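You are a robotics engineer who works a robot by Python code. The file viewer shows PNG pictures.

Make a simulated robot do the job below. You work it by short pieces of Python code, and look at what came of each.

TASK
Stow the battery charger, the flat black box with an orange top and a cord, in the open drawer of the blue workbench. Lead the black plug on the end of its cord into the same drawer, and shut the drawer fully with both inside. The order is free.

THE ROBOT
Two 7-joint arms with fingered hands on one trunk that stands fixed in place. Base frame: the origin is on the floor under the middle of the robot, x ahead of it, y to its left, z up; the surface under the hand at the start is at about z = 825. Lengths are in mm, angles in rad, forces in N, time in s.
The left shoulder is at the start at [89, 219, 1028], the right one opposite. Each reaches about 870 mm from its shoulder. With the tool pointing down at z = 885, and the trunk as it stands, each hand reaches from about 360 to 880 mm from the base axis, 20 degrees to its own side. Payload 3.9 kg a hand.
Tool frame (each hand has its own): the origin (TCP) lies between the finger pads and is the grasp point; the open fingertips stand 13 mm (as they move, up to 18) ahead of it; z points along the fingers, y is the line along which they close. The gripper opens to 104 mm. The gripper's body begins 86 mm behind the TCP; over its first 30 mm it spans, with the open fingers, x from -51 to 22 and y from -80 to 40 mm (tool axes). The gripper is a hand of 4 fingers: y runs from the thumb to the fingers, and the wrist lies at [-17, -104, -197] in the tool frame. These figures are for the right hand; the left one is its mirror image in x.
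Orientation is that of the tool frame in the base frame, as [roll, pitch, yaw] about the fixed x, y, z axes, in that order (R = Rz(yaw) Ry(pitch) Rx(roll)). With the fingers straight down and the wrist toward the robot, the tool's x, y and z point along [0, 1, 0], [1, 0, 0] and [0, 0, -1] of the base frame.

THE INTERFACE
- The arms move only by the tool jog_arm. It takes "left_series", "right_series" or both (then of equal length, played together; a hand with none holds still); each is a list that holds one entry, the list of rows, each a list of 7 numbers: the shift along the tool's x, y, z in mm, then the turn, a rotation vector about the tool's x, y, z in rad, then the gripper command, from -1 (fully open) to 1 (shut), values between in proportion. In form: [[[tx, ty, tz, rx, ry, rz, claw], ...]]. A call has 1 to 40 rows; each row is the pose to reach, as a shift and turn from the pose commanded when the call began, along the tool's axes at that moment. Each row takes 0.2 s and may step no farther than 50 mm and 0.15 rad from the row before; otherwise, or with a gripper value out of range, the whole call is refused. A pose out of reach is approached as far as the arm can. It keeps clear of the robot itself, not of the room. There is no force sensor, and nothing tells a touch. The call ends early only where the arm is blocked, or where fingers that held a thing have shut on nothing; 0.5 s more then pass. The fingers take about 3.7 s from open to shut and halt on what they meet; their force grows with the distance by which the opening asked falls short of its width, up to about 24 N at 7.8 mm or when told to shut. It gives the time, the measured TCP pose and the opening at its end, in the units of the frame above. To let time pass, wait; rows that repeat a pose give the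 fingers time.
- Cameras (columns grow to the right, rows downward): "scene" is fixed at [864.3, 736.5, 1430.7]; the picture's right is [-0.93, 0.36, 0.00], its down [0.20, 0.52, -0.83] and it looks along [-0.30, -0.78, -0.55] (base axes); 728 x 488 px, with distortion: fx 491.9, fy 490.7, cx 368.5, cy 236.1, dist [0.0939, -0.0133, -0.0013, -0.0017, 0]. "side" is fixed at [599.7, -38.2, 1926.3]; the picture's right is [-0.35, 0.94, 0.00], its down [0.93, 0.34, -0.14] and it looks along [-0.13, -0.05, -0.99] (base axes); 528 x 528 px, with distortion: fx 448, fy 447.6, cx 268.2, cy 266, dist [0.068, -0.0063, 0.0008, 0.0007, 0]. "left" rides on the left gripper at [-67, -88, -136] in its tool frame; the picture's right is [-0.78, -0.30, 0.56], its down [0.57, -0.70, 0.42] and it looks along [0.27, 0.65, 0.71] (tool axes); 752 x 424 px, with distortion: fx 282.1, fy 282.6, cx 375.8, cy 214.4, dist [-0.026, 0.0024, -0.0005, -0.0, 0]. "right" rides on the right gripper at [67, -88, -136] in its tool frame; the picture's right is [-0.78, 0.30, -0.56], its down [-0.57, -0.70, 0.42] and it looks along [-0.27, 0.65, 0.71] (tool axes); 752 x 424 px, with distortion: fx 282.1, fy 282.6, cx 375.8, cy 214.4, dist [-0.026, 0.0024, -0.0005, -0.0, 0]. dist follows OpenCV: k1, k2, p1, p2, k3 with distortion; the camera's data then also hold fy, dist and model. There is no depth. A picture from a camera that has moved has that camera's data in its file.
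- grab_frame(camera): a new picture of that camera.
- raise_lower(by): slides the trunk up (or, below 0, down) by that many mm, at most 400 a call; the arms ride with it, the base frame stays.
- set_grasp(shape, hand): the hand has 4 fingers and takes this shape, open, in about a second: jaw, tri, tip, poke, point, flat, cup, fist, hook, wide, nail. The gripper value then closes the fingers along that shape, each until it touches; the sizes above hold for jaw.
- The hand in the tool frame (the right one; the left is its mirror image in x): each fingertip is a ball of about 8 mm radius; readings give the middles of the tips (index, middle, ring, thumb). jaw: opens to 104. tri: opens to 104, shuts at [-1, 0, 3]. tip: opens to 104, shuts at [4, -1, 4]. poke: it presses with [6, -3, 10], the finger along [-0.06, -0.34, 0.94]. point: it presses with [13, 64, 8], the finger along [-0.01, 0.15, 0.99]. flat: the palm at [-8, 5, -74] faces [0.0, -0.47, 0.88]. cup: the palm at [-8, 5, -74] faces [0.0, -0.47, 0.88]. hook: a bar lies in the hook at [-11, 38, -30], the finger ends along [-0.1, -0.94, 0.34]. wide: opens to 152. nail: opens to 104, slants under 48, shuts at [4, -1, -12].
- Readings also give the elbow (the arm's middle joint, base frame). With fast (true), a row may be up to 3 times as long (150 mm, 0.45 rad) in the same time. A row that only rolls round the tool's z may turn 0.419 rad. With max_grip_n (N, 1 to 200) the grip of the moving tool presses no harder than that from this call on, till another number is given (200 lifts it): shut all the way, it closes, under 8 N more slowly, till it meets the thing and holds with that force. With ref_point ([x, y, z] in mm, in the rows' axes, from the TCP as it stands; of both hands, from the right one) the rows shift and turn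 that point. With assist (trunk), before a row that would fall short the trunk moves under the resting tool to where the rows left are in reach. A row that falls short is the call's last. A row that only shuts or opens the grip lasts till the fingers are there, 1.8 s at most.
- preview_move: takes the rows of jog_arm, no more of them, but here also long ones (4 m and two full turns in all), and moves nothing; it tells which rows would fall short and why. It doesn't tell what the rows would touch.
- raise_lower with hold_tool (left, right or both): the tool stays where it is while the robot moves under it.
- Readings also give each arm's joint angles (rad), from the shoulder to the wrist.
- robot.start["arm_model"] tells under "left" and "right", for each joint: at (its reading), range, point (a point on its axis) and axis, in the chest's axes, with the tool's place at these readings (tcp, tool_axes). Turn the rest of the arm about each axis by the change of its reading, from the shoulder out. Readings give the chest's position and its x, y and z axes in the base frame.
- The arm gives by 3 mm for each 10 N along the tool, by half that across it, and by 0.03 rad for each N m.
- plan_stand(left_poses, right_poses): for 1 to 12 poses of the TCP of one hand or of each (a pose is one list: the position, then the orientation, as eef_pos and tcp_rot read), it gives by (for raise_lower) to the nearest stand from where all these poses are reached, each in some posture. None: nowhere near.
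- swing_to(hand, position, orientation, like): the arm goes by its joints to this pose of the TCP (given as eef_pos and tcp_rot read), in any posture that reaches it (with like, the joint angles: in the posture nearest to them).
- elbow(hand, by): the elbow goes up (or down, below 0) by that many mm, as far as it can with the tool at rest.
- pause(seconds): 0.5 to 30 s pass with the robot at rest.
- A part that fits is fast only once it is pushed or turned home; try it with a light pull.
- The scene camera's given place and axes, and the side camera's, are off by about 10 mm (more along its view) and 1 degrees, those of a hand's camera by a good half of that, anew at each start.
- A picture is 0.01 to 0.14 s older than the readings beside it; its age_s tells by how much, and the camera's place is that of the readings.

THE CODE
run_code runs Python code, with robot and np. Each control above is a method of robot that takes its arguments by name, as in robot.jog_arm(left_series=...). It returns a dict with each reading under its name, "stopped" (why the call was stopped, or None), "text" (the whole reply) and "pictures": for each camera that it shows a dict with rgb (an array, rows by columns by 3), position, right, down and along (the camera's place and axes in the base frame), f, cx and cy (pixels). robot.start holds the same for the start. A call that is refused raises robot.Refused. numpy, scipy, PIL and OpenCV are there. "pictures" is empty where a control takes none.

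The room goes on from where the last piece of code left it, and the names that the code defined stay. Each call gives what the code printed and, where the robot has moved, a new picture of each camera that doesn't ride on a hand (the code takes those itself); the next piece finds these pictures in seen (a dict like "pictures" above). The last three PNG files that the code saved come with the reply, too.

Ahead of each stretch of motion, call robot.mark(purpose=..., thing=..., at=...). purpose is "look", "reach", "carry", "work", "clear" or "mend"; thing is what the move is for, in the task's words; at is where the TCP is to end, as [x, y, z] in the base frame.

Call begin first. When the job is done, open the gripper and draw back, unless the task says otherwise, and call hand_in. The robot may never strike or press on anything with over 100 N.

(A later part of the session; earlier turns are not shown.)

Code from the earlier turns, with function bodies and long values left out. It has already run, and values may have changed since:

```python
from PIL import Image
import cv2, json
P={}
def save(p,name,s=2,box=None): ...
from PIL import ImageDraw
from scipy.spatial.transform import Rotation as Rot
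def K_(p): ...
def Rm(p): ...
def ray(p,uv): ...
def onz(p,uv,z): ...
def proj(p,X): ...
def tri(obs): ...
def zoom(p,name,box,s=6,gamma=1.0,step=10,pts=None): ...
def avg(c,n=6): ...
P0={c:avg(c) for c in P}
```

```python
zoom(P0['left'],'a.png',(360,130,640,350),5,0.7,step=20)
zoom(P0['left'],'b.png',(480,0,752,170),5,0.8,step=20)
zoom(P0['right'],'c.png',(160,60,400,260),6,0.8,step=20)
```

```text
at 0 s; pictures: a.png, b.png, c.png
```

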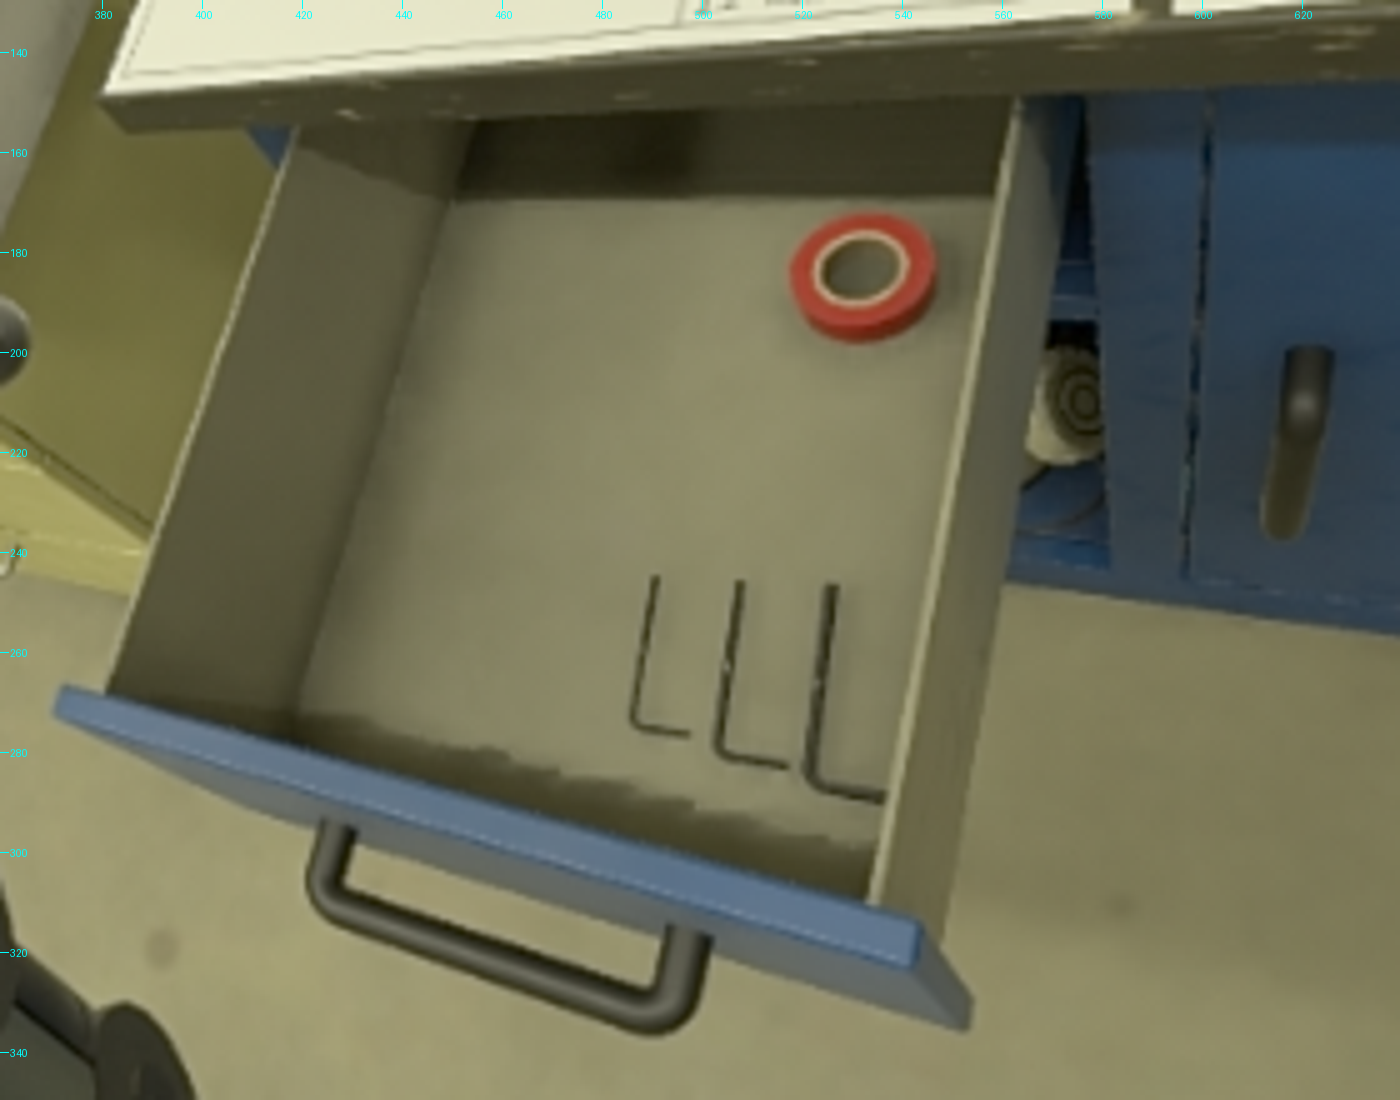

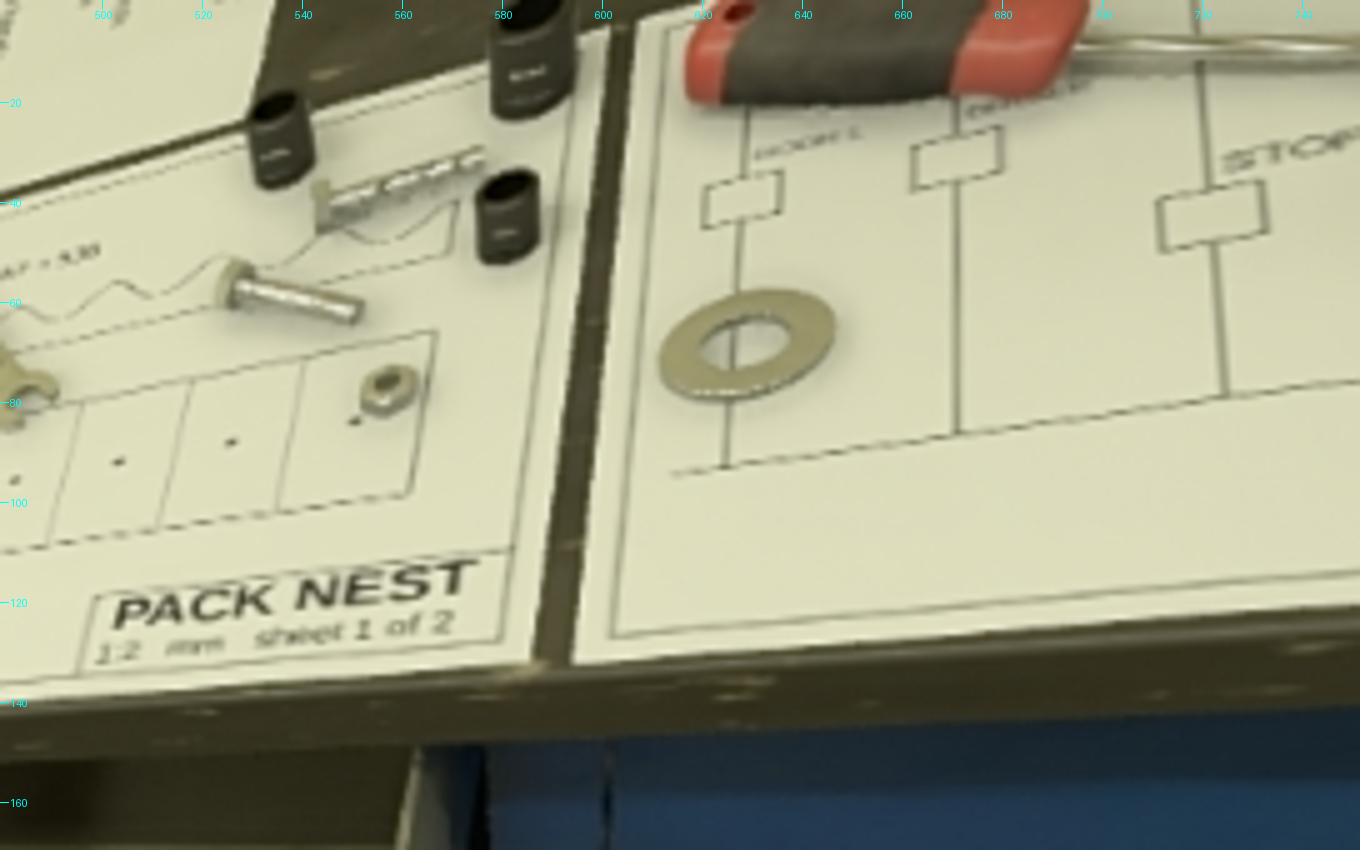

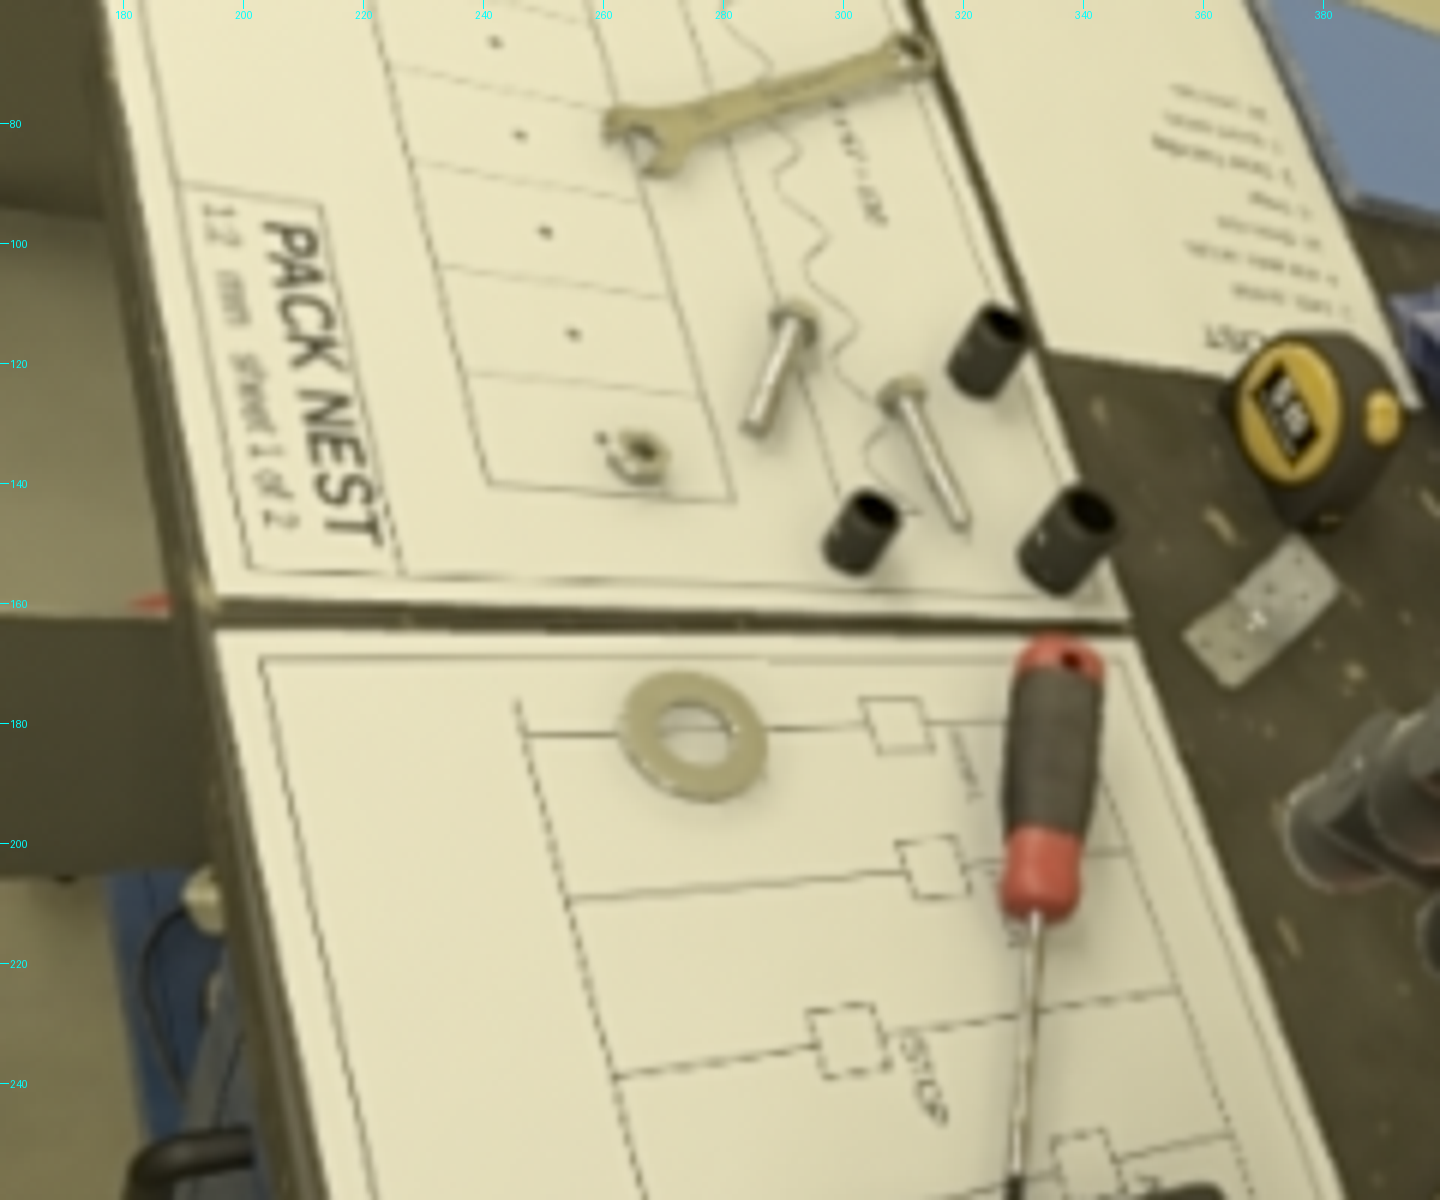

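```python
from scipy.optimize import least_squares
Z={'sA':('scene',180,140,6),'sB':('scene',140,280,4),'dC':('side',120,300,4.5),'db':('side',60,170,7),'la':('left',360,130,5),'lb':('left',480,0,5),'rc':('right',160,60,6),'r0':('right',250,240,6),'sp':('scene',320,135,16)}
def px(k,X,Y):
    c,a,b,s=Z[k]; return c,(X/s+a-.5,Y/s+b-.5)
F={
'dot1':(1,dict(sA=(394,791),dC=(451,502),lb=(355,421),rc=(601,438))),
'dot2':(1,dict(sA=(316,865),dC=(485,579),lb=(231,442),rc=(573,333))),
'dot3':(1,dict(sA=(229,944),dC=(518,656),lb=(119,461),rc=(545,232))),
'dot4':(1,dict(sB=(249,126),dC=(552,735),lb=(15,480),rc=(519,134))),
'dot5':(1,dict(sB=(182,187),dC=(586,814),rc=(495,42))),
'dot6':(1,dict(sB=(109,254),dC=(621,895))),
'dot7':(1,dict(sB=(29,327),dC=(656,976))),
'washer':(0,dict(sA=(574,611),dC=(360,311),lb=(746,342),rc=(694,734))),
'sh2':(1,dict(sA=(820,756),dC=(595,274),lb=(573,664),rc=(215,632))),
'j1':(1,dict(sA=(831,507),dC=(367,99),lb=(1226,397),rc=(615,1078))),
'j2':(1,dict(sA=(762,576),dC=(408,186),lb=(958,433),rc=(568,901))),
'led':(0,dict(sA=(872,296),db=(796,865),r0=(310,237))),
'shfar':(1,dict(sA=(702,121),db=(68,622),r0=(1031,712))),
'shnear':(1,dict(sA=(1278,233),db=(845,265))),
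'or1':(0,dict(sA=(893,250),db=(757,803),r0=(362,325))),
'or2':(0,dict(sA=(690,205),db=(487,927),r0=(682,232))),
'or3':(0,dict(sA=(757,151),db=(414,762))),
'or4':(0,dict(sA=(962,194),r0=(433,582))),
'k1':(2,dict(sB=(843,490),dC=(860,319),la=(831,585))),
'k2':(2,dict(sB=(817,555),dC=(892,373),la=(740,581))),
'k3':(2,dict(sB=(788,626),dC=(925,426),la=(656,576))),
'k3s':(2,dict(sB=(955,627),dC=(1005,332),la=(690,734))),
'k2s':(2,dict(sB=(999,556),dC=(982,267),la=(789,767))),
'fr':(0,dict(sB=(1247,238),dC=(1100,97),la=(915,966))),
'fl':(0,dict(dC=(1385,675),la=(55,714))),
'tape':(0,dict(sB=(568,384),la=(860,269))),
'sh1':(1,dict(sB=(50,659),la=(104,92))),
'parts':(1,dict(dC=(165,793),rc=(1047,348))),
}
cams=['scene','side','left','right']
def corr(p,d):
    q=dict(p); R=Rm(p); q['position']=np.array(p['position'],float)+R.T@d[:3]
    R2=Rot.from_rotvec(d[3:]).as_matrix().T@R
    q['right'],q['down'],q['along']=R2; return q
names=list(F)
X0=np.array([tri([(P0[px(k,*v)[0]],px(k,*v)[1]) for k,v in F[n][1].items()])[0] for n in names])
def res(x):
    D=x[:24].reshape(4,6); zt,zd=x[24:26]; X=x[26:].reshape(-1,3); r=[]
    Q={c:corr(P0[c],D[i]) for i,c in enumerate(cams)}
    for n,Xi in zip(names,X):
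        for k,v in F[n][1].items():
            c,uv=px(k,*v); r+=list((proj(Q[c],Xi)[0]-uv)/0.4)
        if F[n][0]==1: r.append((Xi[2]-zt)/0.3)
        if F[n][0]==2: r.append((Xi[2]-zd)/1)
    for i in range(4):
        k=1 if i<2 else .55
        r+=list(D[i,:3]/(np.array([6,6,10])*k))+list(D[i,3:]/(0.011*k))
    r.append((zt-825.5)/4)
    return np.array(r)
s=least_squares(res,np.r_[np.zeros(24),825,650,X0.ravel()],x_scale='jac',loss='soft_l1')
D=dict(zip(cams,s.x[:24].reshape(4,6))); X=dict(zip(names,s.x[26:].reshape(-1,3)))
np.set_printoptions(precision=3,suppress=True,linewidth=150)
print(s.cost,len(s.fun),s.x[24:26]);print(D)
for n,a in zip(names,X0): print(n,X[n].round(1),a.round(1))
Q0={c:corr(P0[c],D[c]) for c in cams}
```

```text
14.171951099772548 210 [826.284 598.753]
{'scene': array([ 1.103,  6.477, -4.917, -0.005, -0.011, -0.003]), 'side': array([ 4.011, -2.574, -2.379, -0.015,  0.002,  0.003]), 'left': array([ 2.846, -2.047,  1.38 , -0.004,  0.01 ,  0.005]), 'right': array([-0.073, -0.711, -2.199,  0.   ,  0.   , -0.   ])}
dot1 [828.3 -70.1 826.3] [818.6 -71.3 836.8]
dot2 [857.6 -40.3 826.3] [847.4 -41.7 836.8]
dot3 [887.  -10.6 826.3] [876.4 -12.5 836.8]
dot4 [916.8  19.4 826.3] [905.7  17.1 836.8]
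dot5 [946.2  48.9 826.3] [932.3  40.6 834.4]
dot6 [975.5  78.9 826.3] [961.7  68.8 830.3]
dot7 [1004.8  108.6  826.3] [990.9  98.2 829.6]
washer [ 752.7 -150.1  829. ] [ 744.4 -150.3  839.7]
sh2 [692.6 -40.5 826.2] [685.3 -42.5 835.6]
j1 [ 647.4 -189.8  826.3] [ 640.7 -189.1  837.2]
j2 [ 683.8 -152.1  826.4] [ 676.3 -151.9  837.6]
led [ 606.2 -268.   870.4] [ 596.4 -269.1  883.9]
shfar [ 613.8 -547.4  826.3] [ 603.3 -542.   841.1]
shnear [ 400.  -341.5  826.3] [ 386.8 -349.3  833.6]
or1 [ 591.1 -287.2  878.5] [ 581.7 -287.4  892.3]
or2 [ 658.9 -355.7  878.5] [ 648.2 -354.   892.3]
or3 [ 618.2 -399.3  876.7] [ 605.4 -404.8  885.6]
or4 [ 548.6 -330.3  876.3] [ 540.8 -322.3  893.4]
k1 [680.6 128.  598.9] [671.7 125.6 615.5]
k2 [704.4 158.4 598.8] [695.2 155.6 615.6]
k3 [728.4 188.7 598.3] [718.8 185.3 614.9]
k3s [655.5 217.3 598.7] [647.  213.5 614.7]
k2s [621.8 190.1 598.9] [613.9 186.8 614.8]
fr [505.3 192.7 774.1] [499.5 189.3 785.2]
fl [746.2 432.7 771. ] [725.6 412.4 811.2]
tape [797.2  27.3 615.3] [787.   40.8 647.2]
sh1 [996.5 264.2 826.3] [982.6 268.5 847.6]
parts [1009.1 -157.2  826.3] [ 989.8 -161.4  839.8]
at 0 s; pictures: none, as the robot has not moved
```

```python
def oz(k,X_,Y_,z):
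    c,uv=px(k,X_,Y_); return onz(Q0[c],uv,z)
e=X['fl']-X['fr']; print(np.degrees(np.arctan2(e[1],e[0])))
e=X['sh1']-X['shnear']; print(np.degrees(np.arctan2(e[1],e[0])))
ang=np.radians(45.2); E=np.array([np.cos(ang),np.sin(ang),0]); N=np.array([np.sin(ang),-np.cos(ang),0]); UP=np.array([0,0,1.])
def B(p): return np.array([p@E,p@N,p[2]]).round(1)
def W(e,n,z): return e*E+n*N+z*UP
for n in names: print(n,B(X[n]))
print('charger top corners side')
for v in [(348,742),(480,1062),(890,880),(752,565)]: p=oz('db',*v,867); print(p.round(1),B(p))
print('right cam top')
for v in [(215,203),(677,98),(343,706)]: p=oz('r0',*v,869); print(p.round(1),B(p))
for v in [(157,262),(277,718)]: p=oz('r0',*v,828); print(p.round(1),B(p))
print('scene bottom')
for v in [(606,342),(910,412),(1039,290)]: p=oz('sA',*v,827); print(p.round(1),B(p))
for v in [(594,260),(905,322),(1038,205)]: p=oz('sA',*v,869); print(p.round(1),B(p))
print('plug')
for v in [(755,515),(832,440)]: p=oz('sp',*v,826); print(p.round(1),B(p))
for z in (850,855,860):
  for v in [(745,335),(580,320),(672,238),(832,268)]: p=oz('sp',*v,z); print(p.round(1),B(p))
print('cord')
for v in [(240,560),(228,480),(240,410),(310,383),(400,378),(560,405),(830,395),(1000,430),(800,470),(560,570),(490,540)]: p=oz('sp',*v,829); print(p.round(1),B(p))
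for v in [(455,512),(390,480),(315,400),(325,325),(420,240),(480,180)]: p=oz('db',*v,829); print(p.round(1),B(p))
for v in [(645,838),(740,915),(820,1020),(828,1100),(557,960),(540,1100),(575,1100)]: p=oz('r0',*v,829); print(p.round(1),B(p))
print('drawer')
for k,v in [('la',(453,200)),('la',(995,197)),('la',(295,735)),('dC',(1250,580)),('dC',(835,783)),('sB',(500,258)),('sB',(1095,478))]: p=oz(k,*v,597); print(k,p.round(1),B(p))
for z in (740,750,760):
  for k,v in [('la',(300,130)),('la',(108,688)),('la',(1018,100)),('la',(875,900)),('dC',(880,882)),('dC',(1338,655)),('dC',(640,338)),('dC',(1085,130)),('sB',(215,577)),('sB',(765,830)),('sB',(650,88)),('sB',(1197,267))]: p=oz(k,*v,z); print(k,B(p))
print('handle', [ (B(t[0]),t[1]) for t in [tri([(Q0[px(k,*v)[0]],px(k,*v)[1]) for k,v in o.items()]) for o in [dict(sB=(1245,528),dC=(1185,203),la=(668,1015)),dict(sB=(1135,825),dC=(1298,432),la=(325,895))]]])
```

```text
44.890951802698694
45.444165883070866
dot1 [533.9 637.1 826.3]
dot2 [575.7 636.9 826.3]
dot3 [617.5 636.9 826.3]
dot4 [659.8 636.9 826.3]
dot5 [701.4 636.9 826.3]
dot6 [743.3 636.6 826.3]
dot7 [785.1 636.4 826.3]
washer [423.9 639.9 829. ]
sh2 [459.3 520.  826.2]
j1 [321.5 593.1 826.3]
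j2 [373.9 592.4 826.4]
led [237.  619.  870.4]
shfar [ 44.1 821.3 826.3]
shnear [ 39.5 524.5 826.3]
or1 [212.7 621.8 878.5]
or2 [211.9 718.2 878.5]
or3 [152.2 720.  876.7]
or4 [152.2 622.  876.3]
k1 [570.4 392.8 598.9]
k2 [608.8 388.2 598.8]
k3 [647.2 383.9 598.3]
k3s [616.1 312.  598.7]
k2s [573.  307.3 598.9]
fr [492.8 222.8 774.1]
fl [832.8 224.6 771. ]
tape [581.1 546.4 615.3]
sh1 [889.6 520.9 826.3]
parts [599.5 826.8 826.3]
charger top corners side
[ 619.1 -425.9  867. ] [134.  739.4 867. ]
[ 703.2 -343.3  867. ] [251.9 740.8 867. ]
[ 600.2 -237.8  867. ] [254.2 593.4 867. ]
[ 516.  -321.4  867. ] [135.6 592.6 867. ]
right cam top
[ 601.7 -243.9  869. ] [250.9 598.9 869. ]
[ 700.3 -343.4  869. ] [249.8 739.  869. ]
[ 518.7 -325.   869. ] [134.9 597.1 869. ]
[ 597.5 -244.7  828. ] [247.4 596.4 828. ]
[ 518.2 -325.1  828. ] [134.5 596.8 828. ]
scene bottom
[ 700.6 -346.3  827. ] [247.9 741.1 827. ]
[ 598.8 -247.3  827. ] [246.5 599.1 827. ]
[ 517.2 -327.2  827. ] [132.2 597.6 827. ]
[ 702.4 -339.3  869. ] [254.2 737.5 869. ]
[ 599.3 -245.6  869. ] [248.1 598.3 869. ]
[ 517.7 -324.1  869. ] [134.8 595.7 869. ]
plug
[ 439.9 -433.4  826. ] [  2.5 617.6 826. ]
[ 416.7 -457.1  826. ] [-30.7 617.8 826. ]
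[ 433.9 -454.5  850. ] [-16.7 628.2 850. ]
[ 458.9 -470.5  850. ] [-10.5 657.2 850. ]
[ 432. -498.  850.] [-48.9 657.4 850. ]
[ 409.8 -475.7  850. ] [-48.8 626.  850. ]
[ 437.7 -444.1  855. ] [ -6.7 623.5 855. ]
[ 462.5 -460.   855. ] [ -0.6 652.3 855. ]
[ 435.8 -487.2  855. ] [-38.6 652.5 855. ]
[ 413.7 -465.1  855. ] [-38.5 621.3 855. ]
[ 441.4 -433.8  860. ] [  3.3 618.9 860. ]
[ 466.  -449.5  860. ] [  9.4 647.4 860. ]
[ 439.6 -476.5  860. ] [-28.4 647.6 860. ]
[ 417.7 -454.6  860. ] [-28.3 616.7 860. ]
cord
[ 530.9 -441.9  829. ] [ 60.6 688.1 829. ]
[ 523.6 -472.8  829. ] [ 33.5 704.7 829. ]
[ 513.3 -499.5  829. ] [  7.2 716.2 829. ]
[ 498.2 -506.   829. ] [ -8.  710.1 829. ]
[ 482.5 -502.4  829. ] [-16.5 696.4 829. ]
[ 459.3 -481.7  829. ] [-18.2 665.3 829. ]
[ 412.8 -468.7  829. ] [-41.7 623.2 829. ]
[ 389.7 -444.5  829. ] [-40.8 589.7 829. ]
[ 428.5 -441.7  829. ] [-11.5 615.3 829. ]
[ 480.7 -419.1  829. ] [ 41.4 636.4 829. ]
[ 488.3 -434.3  829. ] [ 35.9 652.5 829. ]
[ 531.5 -436.4  829. ] [ 64.8 684.7 829. ]
[ 528.7 -462.1  829. ] [ 44.7 700.8 829. ]
[ 511.1 -497.7  829. ] [  7.  713.4 829. ]
[ 484.8 -504.8  829. ] [-16.6 699.7 829. ]
[ 444.5 -485.4  829. ] [-31.2 657.4 829. ]
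[ 416.7 -473.9  829. ] [-42.7 629.6 829. ]
[ 532.  -429.3  829. ] [ 70.2 680.  829. ]
[ 526.  -463.4  829. ] [ 41.9 699.8 829. ]
[ 512.4 -495.9  829. ] [  9.2 713.  829. ]
[ 496.8 -504.2  829. ] [ -7.7 707.8 829. ]
[ 498.7 -416.2  829. ] [ 56.  647.1 829. ]
[ 471.3 -423.8  829. ] [ 31.4 633.  829. ]
[ 474.2 -432.8  829. ] [ 27.  641.4 829. ]
drawer
la [997.6 154.3 597. ] [812.4 599.2 597. ]
la [799.4 -42.6 597. ] [533.  597.2 597. ]
la [761.1 387.6 597. ] [811.3 266.9 597. ]
dC [744.8 409.3 597. ] [815.2 240.1 597. ]
dC [948.8 205.2 597. ] [814.1 528.7 597. ]
sB [813.3 -92.1 597. ] [507.7 642.  597. ]
sB [558.9 163.6 597. ] [509.8 281.3 597. ]
la [830.7 553.5 740. ]
la [832.4 246.3 740. ]
la [509.7 551.  740. ]
la [510.9 242.8 740. ]
dC [824.7 519.7 740. ]
dC [825.  236.8 740. ]
dC [507.5 517.4 740. ]
dC [509.7 232.9 740. ]
sB [802.5 550.5 740. ]
sB [804.2 303.8 740. ]
sB [483.9 545.3 740. ]
sB [486.8 245.7 740. ]
la [823.3 546.4 750. ]
la [824.9 244.9 750. ]
la [508.2 544.  750. ]
la [509.5 241.5 750. ]
dC [821.1 519.  750. ]
dC [821.4 238.6 750. ]
dC [506.6 516.8 750. ]
dC [508.8 234.7 750. ]
sB [807.4 543.8 750. ]
sB [809.1 300.7 750. ]
sB [493.4 538.7 750. ]
sB [496.3 243.5 750. ]
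la [815.8 539.2 760. ]
la [817.4 243.6 760. ]
la [506.8 536.9 760. ]
la [508.  240.2 760. ]
dC [817.5 518.4 760. ]
dC [817.8 240.4 760. ]
dC [505.6 516.2 760. ]
dC [507.8 236.5 760. ]
sB [812.2 537.1 760. ]
sB [813.9 297.6 760. ]
sB [502.9 532.1 760. ]
sB [505.8 241.2 760. ]
handle [(array([577.7, 190. , 691.1]), [1.5, 0.8, 1.2]), (array([722.2, 191.2, 693.2]), [1.0, 0.9, 1.1])]
at 0 s; pictures: none, as the robot has not moved
```

```python
def Rtool(az,roll=0,pitch=0):
    # az: direction of tool y, degrees from +e toward +n; roll about tool y (+: wrist leans to tool -x); pitch about tool x (+: fingers point toward -y)
    a=np.radians(az); y=np.cos(a)*E+np.sin(a)*N; z=-UP; x=np.cross(y,z)
    return np.c_[x,y,z]@Rot.from_euler('y',roll,degrees=True).as_matrix()@Rot.from_euler('x',pitch,degrees=True).as_matrix()
def pose(p,R): return [float(v) for v in p]+[float(v) for v in Rot.from_matrix(R).as_euler('xyz')]
AM=robot.start['arm_model']
def fk(h,q,cz=1015.1):
    m=AM[h]; R=np.eye(3); t=np.zeros(3); pts=[]
    for i in range(7):
        p=np.array(m['point'][i]); a=np.array(m['axis'][i]); a=a/np.linalg.norm(a)
        pts.append(R@p+t+[0,0,cz])
        Ri=Rot.from_rotvec(a*(q[i]-m['at'][i])).as_matrix()
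        t=t+R@(p-Ri@p); R=R@Ri
    return R@np.array(m['tcp'])+t+[0,0,cz], R@np.array(m['tool_axes']).T, np.array(pts)
def ik(h,p,R,q0,cz=1015.1,w=0.5):
    lo,hi=np.array(AM[h]['range']).T; q0=np.clip(q0,lo+1e-3,hi-1e-3)
    def f(q):
        a,b,_=fk(h,q,cz); return np.r_[a-p,200*Rot.from_matrix(b@R.T).as_rotvec(),w*(q-q0)]
    s=least_squares(f,q0,bounds=(lo,hi)); return s.x,np.linalg.norm(s.fun[:6])
for az in (0,8,15):
    for roll in (-15,-20,-25,-30,-35):
        R=Rtool(az,roll); p=W(193,660,853)
        r=robot.plan_stand(left_poses=[pose(p,R)])
        q,err=ik('left',p,R,robot.start['left_joint angles'])
        print(az,roll,B(p+R@[17,-104,-197]),q.round(2),round(err,1),r['text'][:120].replace('\n',' '))
```

```text
0 -15 [  89.   592.6 1038.9] [ 1.97 -0.4  -1.7   0.54  1.43 -1.35  2.24] 35.4 by: None
0 -20 [  89.   576.6 1032.3] [ 1.96 -0.4  -1.71  0.55  1.4  -1.33  2.31] 25.3 by: None
0 -25 [  89.   561.3 1024.4] [ 1.95 -0.4  -1.73  0.57  1.37 -1.3   2.38] 15.7 by: None
0 -30 [  89.   546.8 1015.1] [ 1.94 -0.4  -1.75  0.59  1.32 -1.28  2.47] 6.7 by: None
0 -35 [  89.   533.1 1004.6] [ 1.78 -0.4  -1.5   0.6   0.91 -1.35  2.5 ] 0.0 by: None
8 -15 [  99.4  578.8 1038.9] [ 1.96 -0.4  -1.71  0.52  1.43 -1.3   2.11] 24.7 by: None
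8 -20 [ 101.6  563.  1032.3] [ 1.96 -0.4  -1.72  0.53  1.41 -1.27  2.18] 14.2 by: None
8 -25 [ 103.7  547.8 1024.4] [ 1.95 -0.4  -1.74  0.55  1.37 -1.24  2.26] 4.0 by: None
8 -30 [ 105.8  533.4 1015.1] [ 1.66 -0.4  -1.25  0.61  0.66 -1.37  2.25] 0.0 by: None
8 -35 [ 107.7  519.8 1004.6] [ 1.55 -0.33 -1.22  0.77  0.5  -1.38  2.34] 0.0 by: None
15 -15 [ 110.   568.  1038.9] [ 1.96 -0.4  -1.71  0.51  1.44 -1.24  2.  ] 16.0 by: None
15 -20 [ 114.1  552.6 1032.3] [ 1.95 -0.4  -1.73  0.51  1.42 -1.21  2.06] 5.2 by: None
15 -25 [ 118.1  537.8 1024.4] [ 1.68 -0.39 -1.23  0.59  0.72 -1.33  2.07] 0.0 by: None
15 -30 [ 121.8  523.7 1015.1] [ 1.56 -0.31 -1.19  0.77  0.56 -1.35  2.16] 0.0 by: None
15 -35 [ 125.4  510.5 1004.6] [ 1.48 -0.26 -1.18  0.89  0.44 -1.34  2.24] 0.0 by: 0.0
at 0 s; pictures: scene, side
```

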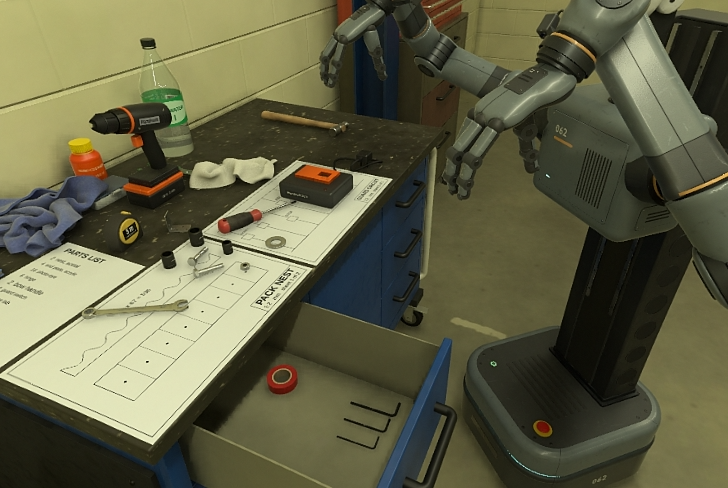

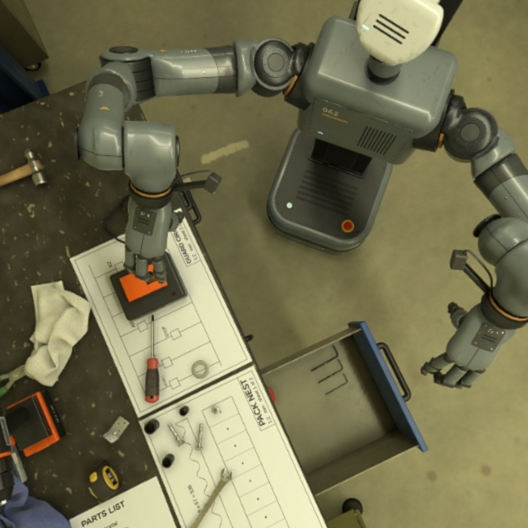

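```python
def ps(h,p,R):
    r=robot.plan_stand(**{h+'_poses':[pose(p,R)]}); return r.get('by')
print('left at charger')
for az,roll,pitch in [(180,35,0),(180,45,0),(170,35,0),(170,40,0),(165,30,0),(165,35,0),(90,0,-10),(90,0,-15),(90,0,-20),(90,0,-30)]:
    R=Rtool(az,roll,pitch); p=W(193,655 if az>100 else 668,850)
    print(az,roll,pitch,B(p+R@[17,-104,-197]),ps('left',p,R))
print('right in drawer')
for az in (0,20,45):
  for n in (330,400,450):
    print(az,n,[(e_,ps('right',W(e_,n,625),Rtool(az))) for e_ in (560,590,620,650,680)])
print('left on bench')
for az in (90,135,180):
  for n in (560,590,620):
    print(az,n,[(e_,ps('left',W(e_,n,850),Rtool(az))) for e_ in (190,280,370,460)])
print('left in drawer')
for az in (0,45,90):
  for n in (350,400,450):
    print(az,n,[(e_,ps('left',W(e_,n,620),Rtool(az))) for e_ in (600,720)])
```

```text
left at charger
180 35 0 [ 297.   555.9 1021.1] None
180 45 0 [ 297.   527.7 1001.3] None
170 35 0 [ 278.2  539.4 1021.1] None
170 40 0 [ 275.7  525.1 1011.8] None
165 30 0 [ 271.8  547.2 1029.1] None
165 35 0 [ 267.8  532.4 1021.1] None
90 0 -10 [ 210.   531.4 1025.9] None
90 0 -15 [ 210.   516.6 1013.4] 0.0
90 0 -20 [210.  502.9 999.5] 0.0
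90 0 -30 [210.  479.4 968.6] 0.0
right in drawer
0 330 [(560, -200.0), (590, -200.0), (620, None), (650, None), (680, None)]
0 400 [(560, -200.0), (590, -200.0), (620, None), (650, None), (680, None)]
0 450 [(560, -200.0), (590, None), (620, None), (650, None), (680, None)]
20 330 [(560, -200.0), (590, -200.0), (620, None), (650, None), (680, None)]
20 400 [(560, -200.0), (590, -200.0), (620, None), (650, None), (680, None)]
20 450 [(560, -200.0), (590, None), (620, None), (650, None), (680, None)]
45 330 [(560, -200.0), (590, -200.0), (620, None), (650, None), (680, None)]
45 400 [(560, -200.0), (590, -200.0), (620, None), (650, None), (680, None)]
45 450 [(560, -200.0), (590, None), (620, None), (650, None), (680, None)]
left on bench
90 560 [(190, 0.0), (280, 0.0), (370, 0.0), (460, 0.0)]
90 590 [(190, 0.0), (280, 0.0), (370, 0.0), (460, None)]
90 620 [(190, 0.0), (280, None), (370, None), (460, None)]
135 560 [(190, 0.0), (280, 0.0), (370, None), (460, None)]
135 590 [(190, None), (280, None), (370, None), (460, None)]
135 620 [(190, None), (280, None), (370, None), (460, None)]
180 560 [(190, None), (280, None), (370, None), (460, None)]
180 590 [(190, None), (280, None), (370, None), (460, None)]
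180 620 [(190, None), (280, None), (370, None), (460, None)]
left in drawer
0 350 [(600, -100.0), (720, -200.0)]
0 400 [(600, -200.0), (720, None)]
0 450 [(600, -200.0), (720, None)]
45 350 [(600, -100.0), (720, -200.0)]
45 400 [(600, -200.0), (720, -200.0)]
45 450 [(600, -200.0), (720, None)]
90 350 [(600, -200.0), (720, None)]
90 400 [(600, -200.0), (720, None)]
90 450 [(600, -200.0), (720, None)]
at 0 s; pictures: scene, side
```

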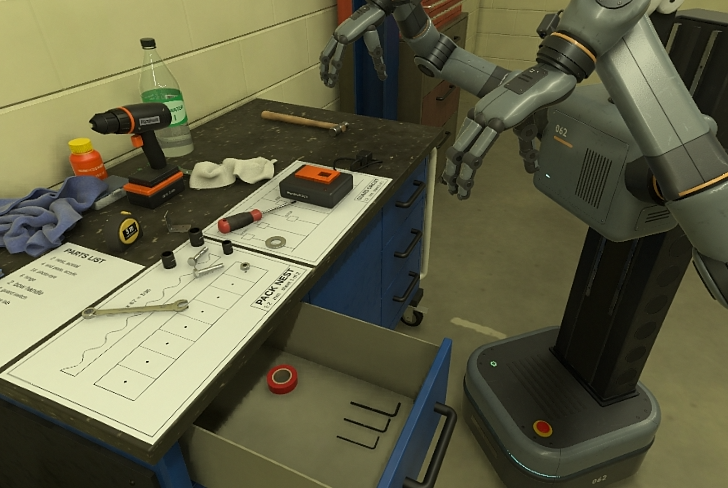

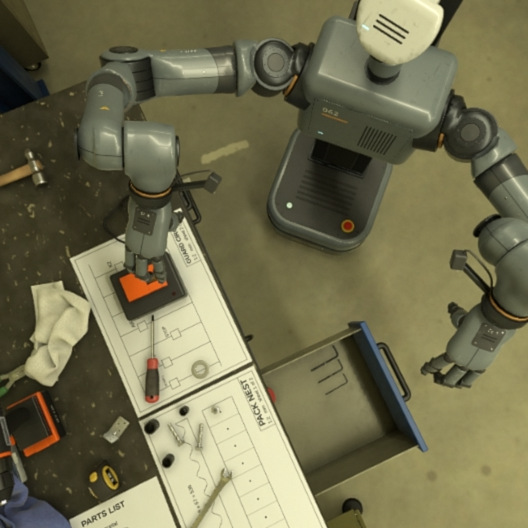

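```python
S=dict(robot.start)
CMD={h:(np.array(S[h+'_eef_pos']),Rot.from_euler('xyz',S[h+'_tcp_rot']).as_matrix()) for h in('left','right')}
def row(h,p,R,g):
    p0,R0=CMD[h]; return [float(v) for v in np.r_[R0.T@(p-p0),Rot.from_matrix(R0.T@R).as_rotvec(),g]]
for az,roll,n in [(0,-35,660),(8,-25,660),(8,-30,660),(8,-30,650),(15,-25,660),(15,-25,650),(15,-30,660),(15,-35,660)]:
    R=Rtool(az,roll); p=W(193,n,853)
    r=robot.preview_move(left_series=[[row('left',W(350,450,1000),R,-1),row('left',p-60*R[:,2],R,-1),row('left',p,R,-1)]],right_series=[[row('right',W(-100,633,1100),Rtool(90),-1)]*3])
    print(az,roll,n,r['text'])
```

```text
0 -35 660 left hand would fall short: row 2, 3 (row 2: the arm would meet the robot's body; short by 6.0 mm and 0.0 rad; no clear posture reaches the last pose from here; it does with the tool turned by [-0.244, -0.017, -0.105] rad about the base axes; with assist the robot looks for a place from which the rows are in reach)
left fingertips at the last pose, as now bent (base frame): [[655.0, -295.0, 858.0], [643.0, -281.0, 844.0], [627.0, -266.0, 833.0], [563.0, -371.0, 853.0]]
right fingertips at the last pose, as now bent (base frame): [[429.0, -550.0, 1097.0], [413.0, -567.0, 1096.0], [396.0, -583.0, 1100.0], [336.0, -474.0, 1099.0]]
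8 -25 660 left hand would fall short: row 2, 3 (row 2: the arm would meet the robot's body; short by 21.0 mm and 0.0 rad; no clear posture reaches the last pose from here; it does with the tool turned by [-0.419, -0.314, 0.0] rad about the base axes; with assist the robot looks for a place from which the rows are in reach)
left fingertips at the last pose, as now bent (base frame): [[660.0, -302.0, 856.0], [648.0, -286.0, 845.0], [634.0, -267.0, 838.0], [558.0, -365.0, 852.0]]
right fingertips at the last pose, as now bent (base frame): [[429.0, -550.0, 1097.0], [413.0, -567.0, 1096.0], [396.0, -583.0, 1100.0], [336.0, -474.0, 1099.0]]
8 -30 660 left hand would fall short: row 3 (row 3: the arm would meet the robot's body; short by 59.0 mm and 0.0 rad; no clear posture reaches the last pose from here; it does with the tool turned by [-0.209, -0.157, 0.0] rad about the base axes; with assist the robot looks for a place from which the rows are in reach)
left fingertips at the last pose, as now bent (base frame): [[659.0, -302.0, 857.0], [648.0, -286.0, 844.0], [635.0, -268.0, 836.0], [558.0, -365.0, 852.0]]
right fingertips at the last pose, as now bent (base frame): [[429.0, -550.0, 1097.0], [413.0, -567.0, 1096.0], [396.0, -583.0, 1100.0], [336.0, -474.0, 1099.0]]
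8 -30 650 left hand would fall short: row 3 (row 3: the arm would meet the robot's body; short by 40.0 mm and 0.0 rad; no clear posture reaches the last pose from here; it does with the tool turned by [-0.209, -0.157, 0.0] rad about the base axes; with assist the robot looks for a place from which the rows are in reach)
left fingertips at the last pose, as now bent (base frame): [[652.0, -295.0, 857.0], [641.0, -279.0, 844.0], [628.0, -261.0, 836.0], [551.0, -358.0, 852.0]]
right fingertips at the last pose, as now bent (base frame): [[429.0, -550.0, 1097.0], [413.0, -567.0, 1096.0], [396.0, -583.0, 1100.0], [336.0, -474.0, 1099.0]]
15 -25 660 left hand would fall short: row 3 (row 3: the arm would meet the robot's body; short by 61.0 mm and 0.0 rad; no clear posture reaches the last pose from here; it does with the tool turned by [-0.227, -0.14, 0.0] rad about the base axes; with assist the robot looks for a place from which the rows are in reach)
left fingertips at the last pose, as now bent (base frame): [[662.0, -309.0, 856.0], [653.0, -291.0, 845.0], [641.0, -271.0, 838.0], [554.0, -359.0, 852.0]]
right fingertips at the last pose, as now bent (base frame): [[429.0, -550.0, 1097.0], [413.0, -567.0, 1096.0], [396.0, -583.0, 1100.0], [336.0, -474.0, 1099.0]]
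15 -25 650 left hand would fall short: row 3 (row 3: the arm would meet the robot's body; short by 41.0 mm and 0.0 rad; no clear posture reaches the last pose from here; it does with the tool turned by [-0.227, -0.14, 0.0] rad about the base axes; with assist the robot looks for a place from which the rows are in reach)
left fingertips at the last pose, as now bent (base frame): [[655.0, -302.0, 856.0], [646.0, -284.0, 845.0], [634.0, -264.0, 838.0], [546.0, -352.0, 852.0]]
right fingertips at the last pose, as now bent (base frame): [[429.0, -550.0, 1097.0], [413.0, -567.0, 1096.0], [396.0, -583.0, 1100.0], [336.0, -474.0, 1099.0]]
15 -30 660 left hand would fall short: row 3 (row 3: the arm would meet the robot's body; short by 22.0 mm and 0.0 rad; no clear posture reaches the last pose from here; it does with the tool turned by [-0.227, -0.14, 0.0] rad about the base axes; with assist the robot looks for a place from which the rows are in reach)
left fingertips at the last pose, as now bent (base frame): [[662.0, -309.0, 857.0], [653.0, -292.0, 844.0], [642.0, -272.0, 836.0], [554.0, -359.0, 852.0]]
right fingertips at the last pose, as now bent (base frame): [[429.0, -550.0, 1097.0], [413.0, -567.0, 1096.0], [396.0, -583.0, 1100.0], [336.0, -474.0, 1099.0]]
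15 -35 660 every row is in reach
left fingertips at the last pose, as now bent (base frame): [[662.0, -309.0, 858.0], [654.0, -292.0, 844.0], [643.0, -274.0, 833.0], [554.0, -359.0, 853.0]]
right fingertips at the last pose, as now bent (base frame): [[429.0, -550.0, 1097.0], [413.0, -567.0, 1096.0], [396.0, -583.0, 1100.0], [336.0, -474.0, 1099.0]]
at 0 s; pictures: scene, side
```

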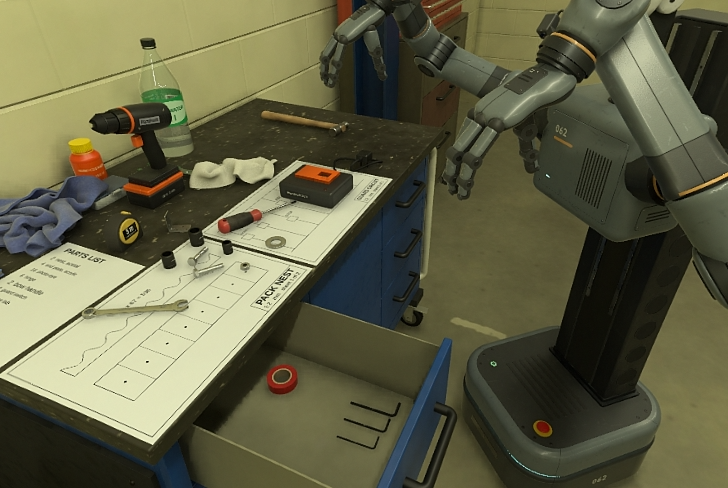

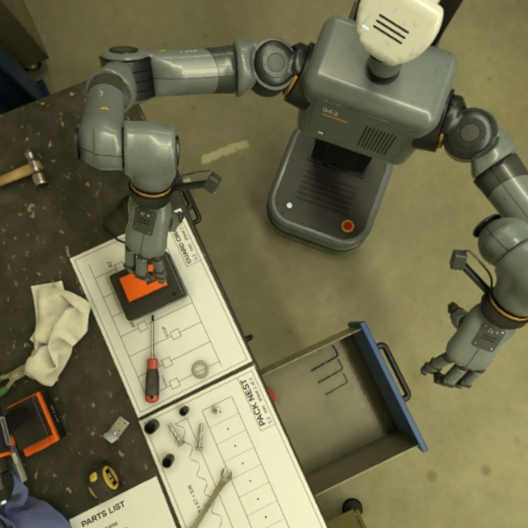

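```python
from scipy.spatial.transform import Slerp
from scipy.ndimage import gaussian_filter1d
G={'left':-1.,'right':-1.}
def dense(h,wps,blend=25):
    ps_=[CMD[h][0]]+[np.array(w[0],float) for w in wps]; Rs=[CMD[h][1]]+[w[1] for w in wps]
    L=[0]
    for i in range(1,len(ps_)):
        L.append(L[-1]+max(np.linalg.norm(ps_[i]-ps_[i-1]),300*Rot.from_matrix(Rs[i-1].T@Rs[i]).magnitude(),1e-3))
    L=np.array(L); s=np.linspace(0,L[-1],400)
    Pp=np.array([np.interp(s,L,np.array(ps_)[:,k]) for k in range(3)]).T
    RV=(Rot.from_matrix(Rs[0]).inv()*Slerp(L,Rot.from_matrix(Rs))(s)).as_rotvec()
    A=np.c_[Pp,RV]
    if len(wps)>1 and blend>0:
        ext=np.r_[2*A[0]-A[:0:-1],A,2*A[-1]-A[-2::-1]]
        A=gaussian_filter1d(ext,min(blend/2/(L[-1]/399),90),axis=0)[399:799]
    return A,L[-1]
def mkrows(left=None,right=None,step=35,gl=None,gr=None,blend=25,n=None):
    d={h:dense(h,w,blend) for h,w in(('left',left),('right',right)) if w}
    if n is None: n=int(np.clip(np.ceil(max(v[1] for v in d.values())/step*1.3),2,40))
    t=np.linspace(0,1,1001); v=np.clip(np.minimum(t,1-t)/0.22,0,1); u=np.cumsum(v); u=(u-u[0])/(u[-1]-u[0])
    us=np.interp(np.arange(1,n+1)/n,t,u); out={};ends={}
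    for h,(A,L) in d.items():
        g={'left':gl,'right':gr}[h]; g=G[h] if g is None else g
        rows=[]
        for x in us:
            a=np.array([np.interp(x*399,np.arange(400),A[:,k]) for k in range(6)])
            R=CMD[h][1]@Rot.from_rotvec(a[3:]).as_matrix(); rows.append(row(h,a[:3],R,g))
        out[h+'_series']=[rows]; ends[h]=(a[:3],R,g)
    return out,ends
def meas(h): return np.array(S[h+'_eef_pos']),Rot.from_euler('xyz',S[h+'_tcp_rot']).as_matrix()
def upd(r,hs=('left','right')):
    S.update({k:v for k,v in r.items() if k!='pictures'})
    print('t',S['t'],'stopped',r['stopped'],'chest z',S['chest position'][2])
    if r['stopped']: print(r['text'])
    for h in hs:
        p,R=meas(h)
        print(h,B(p),'err',B(p-CMD[h][0]),round(Rot.from_matrix(R.T@CMD[h][1]).magnitude(),3),'gap',S[h+'_finger_gap'],'q',S[h+'_joint angles'],'elbow',B(np.array(S[h+'_elbow'])))
        print('   tips',S[h+'_fingertips'])
def go(left=None,right=None,step=35,gl=None,gr=None,blend=25,n=None,**kw):
    out,ends=mkrows(left,right,step,gl,gr,blend,n)
    r=robot.jog_arm(**out,**kw)
    for h,(p,R,g) in ends.items(): CMD[h]=(p,R);G[h]=g
    upd(r,ends); return r
def pv(left=None,right=None,**kw):
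    out,ends=mkrows(left,right,**kw); r=robot.preview_move(**out); print(r['text']); return r
pv(right=[(W(193,654,950),Rtool(0)),(W(193,654,850),Rtool(0)),(W(193,654,880),Rtool(0)),(W(278,561,880),Rtool(35)),(W(278,561,850),Rtool(35)),(W(278,561,950),Rtool(35)),(W(-14,633,950),Rtool(90)),(W(-14,633,850),Rtool(90))])
pv(left=[(W(262,584,950),Rtool(35)),(W(262,584,850),Rtool(35))],right=[(W(-14,633,950),Rtool(90)),(W(-14,633,850),Rtool(90))])
print(ik('right',W(193,654,850),Rtool(0),S['right_joint angles']))
print(ik('left',W(262,584,850),Rtool(35),S['left_joint angles']))
```

```text
right hand would fall short: row 7, 8, 9, 10, 11, 12, 13, 14, 15, 16, 17, 18 (row 7: joint 7 at its end (1 is at the shoulder); short by 9.0 mm and 0.035 rad; another posture of the arm reaches the last pose; with assist the robot looks for a place from which the rows are in reach)
right fingertips at the last pose, as now bent (base frame): [[490.0, -489.0, 847.0], [474.0, -506.0, 846.0], [457.0, -522.0, 850.0], [397.0, -413.0, 849.0]]
every row is in reach
left fingertips at the last pose, as now bent (base frame): [[660.0, -227.0, 847.0], [657.0, -204.0, 846.0], [653.0, -181.0, 850.0], [541.0, -237.0, 849.0]]
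right fingertips at the last pose, as now bent (base frame): [[490.0, -489.0, 847.0], [474.0, -506.0, 846.0], [457.0, -522.0, 850.0], [397.0, -413.0, 849.0]]
(array([ 2.168,  1.56 , -2.394,  1.83 , -1.58 ,  0.427, -3.002]), np.float64(95.07229412282217))
(array([ 1.536, -0.084, -1.154,  1.025,  0.726, -1.598,  1.52 ]), np.float64(0.0046224545844764636))
at 0 s; pictures: scene, side
```

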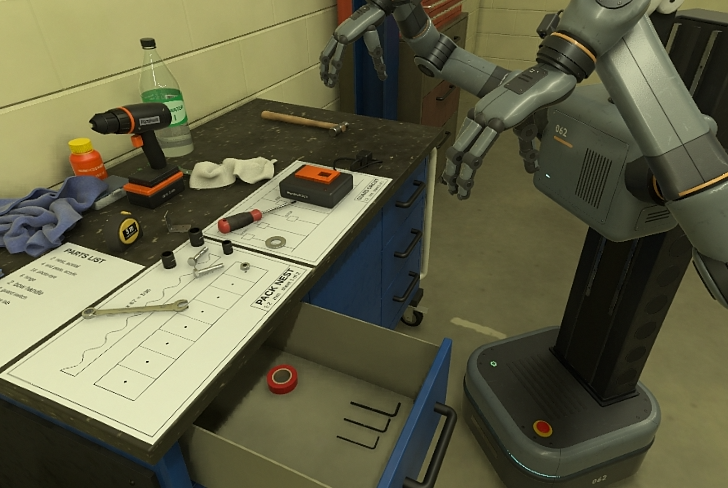

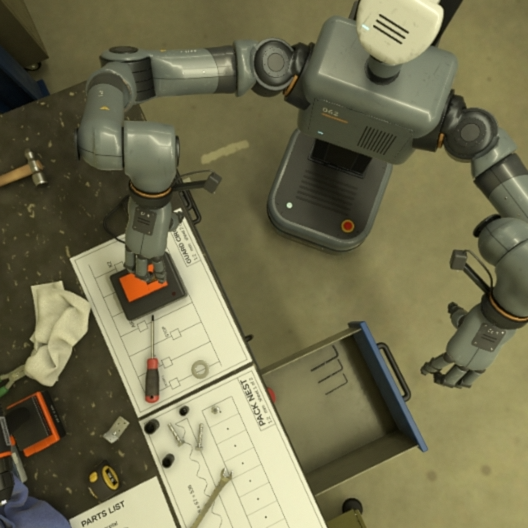

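```python
q0=np.array(S['right_joint angles']); qf=q0.copy(); qf[4]+=np.pi; qf[5]*=-1; qf[6]+=np.pi
for z in (1000,960):
    q,err=ik('right',W(193,654,z),Rtool(0),qf); print(q,err,B(fk('right',q)[2][3]))
    for t in np.linspace(0,1,9): print(B(fk('right',q0+(q-q0)*t)[0]))
qq=q
for p,R,cz in [(W(193,654,850),Rtool(0),1015),(W(278,561,850),Rtool(35),1015),(W(-14,633,850),Rtool(90),1015),(W(400,430,950),Rtool(60),950),(W(580,430,640),Rtool(45),900)]:
    qq,err=ik('right',p,R,qq,cz); print(qq,round(err,2),B(fk('right',qq,cz)[2][3]))
print('drill',B(onz(Q0['scene'],(152,205),826)),'bottle',B(onz(Q0['scene'],(178,153),826)),'rag',B(onz(Q0['side'],(90,305),830)))
print('screwdriver',B(onz(Q0['side'],(152,314.5),828)),B(onz(Q0['side'],(151,402),840)))
```

```text
[ 0.931  1.27  -0.289  1.631  1.694 -1.538 -0.246] 0.0017407792560509734 [-162.3  499.5 1016.9]
[ 189.1  555.4 1125.1]
[ 265.3  466.8 1189.2]
[ 280.   415.4 1312.7]
[ 249.   459.3 1436.8]
[ 212.1  589.7 1485.3]
[ 200.   732.7 1419.4]
[ 211.6  803.2 1267.3]
[ 219.   765.5 1104.3]
[ 193.  654. 1000.]
[ 0.823  1.278 -0.281  1.686  1.678 -1.458 -0.261] 0.0020690302913860628 [-175.5  495.2 1001.6]
[ 189.1  555.4 1125.1]
[ 263.9  467.6 1181. ]
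[ 281.6  416.2 1295.7]
[ 257.1  458.4 1413.6]
[ 225.9  586.4 1459.6]
[ 214.4  728.9 1392.8]
[ 221.2  801.5 1238.2]
[ 222.4  766.3 1070. ]
[193. 654. 960.]
[ 0.593  1.25  -0.31   1.759  1.593 -1.256 -0.32 ] 0.0 [-197.6  482.2  962.3]
[ 0.657  1.011 -0.494  2.082  0.867 -1.435  0.726] 0.0 [-141.5  482.5  914.3]
[-0.068  0.87   0.299  2.34   0.49  -1.875  0.968] 0.0 [-262.5  374.3  834. ]
[ 1.407  0.598 -0.79   1.793  0.892 -2.007  1.394] 0.01 [ 58.6 466.6 961.4]
[ 1.334  0.123 -1.202  0.926  0.7   -1.182  1.167] 0.0 [143.2 371.2 839.3]
drill [409.6 995.1 826. ] bottle [ 150.4 1150.5  826. ] rag [172.  818.2 830. ]
screwdriver [256.3 693.4 828. ] [443.8 771.3 840. ]
at 0 s; pictures: none, as the robot has not moved
```

```python
def L3(p): return [round(float(v),1) for v in p]
robot.mark(purpose='reach',thing='battery charger',at=L3(W(193,668,850)))
r=robot.set_grasp(shape='wide',hand='right'); upd(r,['right'])
def cam(c,n=4): return corr(avg(c,n),D[c])
Q1={c:cam(c) for c in ['scene','right','side']}
zoom(Q1['scene'],'a.png',(290,0,430,110),9,0.7)
zoom(Q1['right'],'b.png',(0,0,752,424),2,0.7,step=50)
```

```text
t 0.9 stopped None chest z 1015.1
right [ 189.3  555.7 1125.3] err [0. 0. 0.] 0.0 gap 148.9 q [1.358, 1.386, -0.468, 1.597, -1.71, 1.78, -2.656] elbow [-159.   492.1 1103. ]
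   tips [[14.5, 81.0, -12.4], [-11.8, 81.3, -9.7], [-36.3, 78.3, -13.2], [-0.2, -83.0, -12.8]]
at 1 s; pictures: scene, side, a.png, b.png
```

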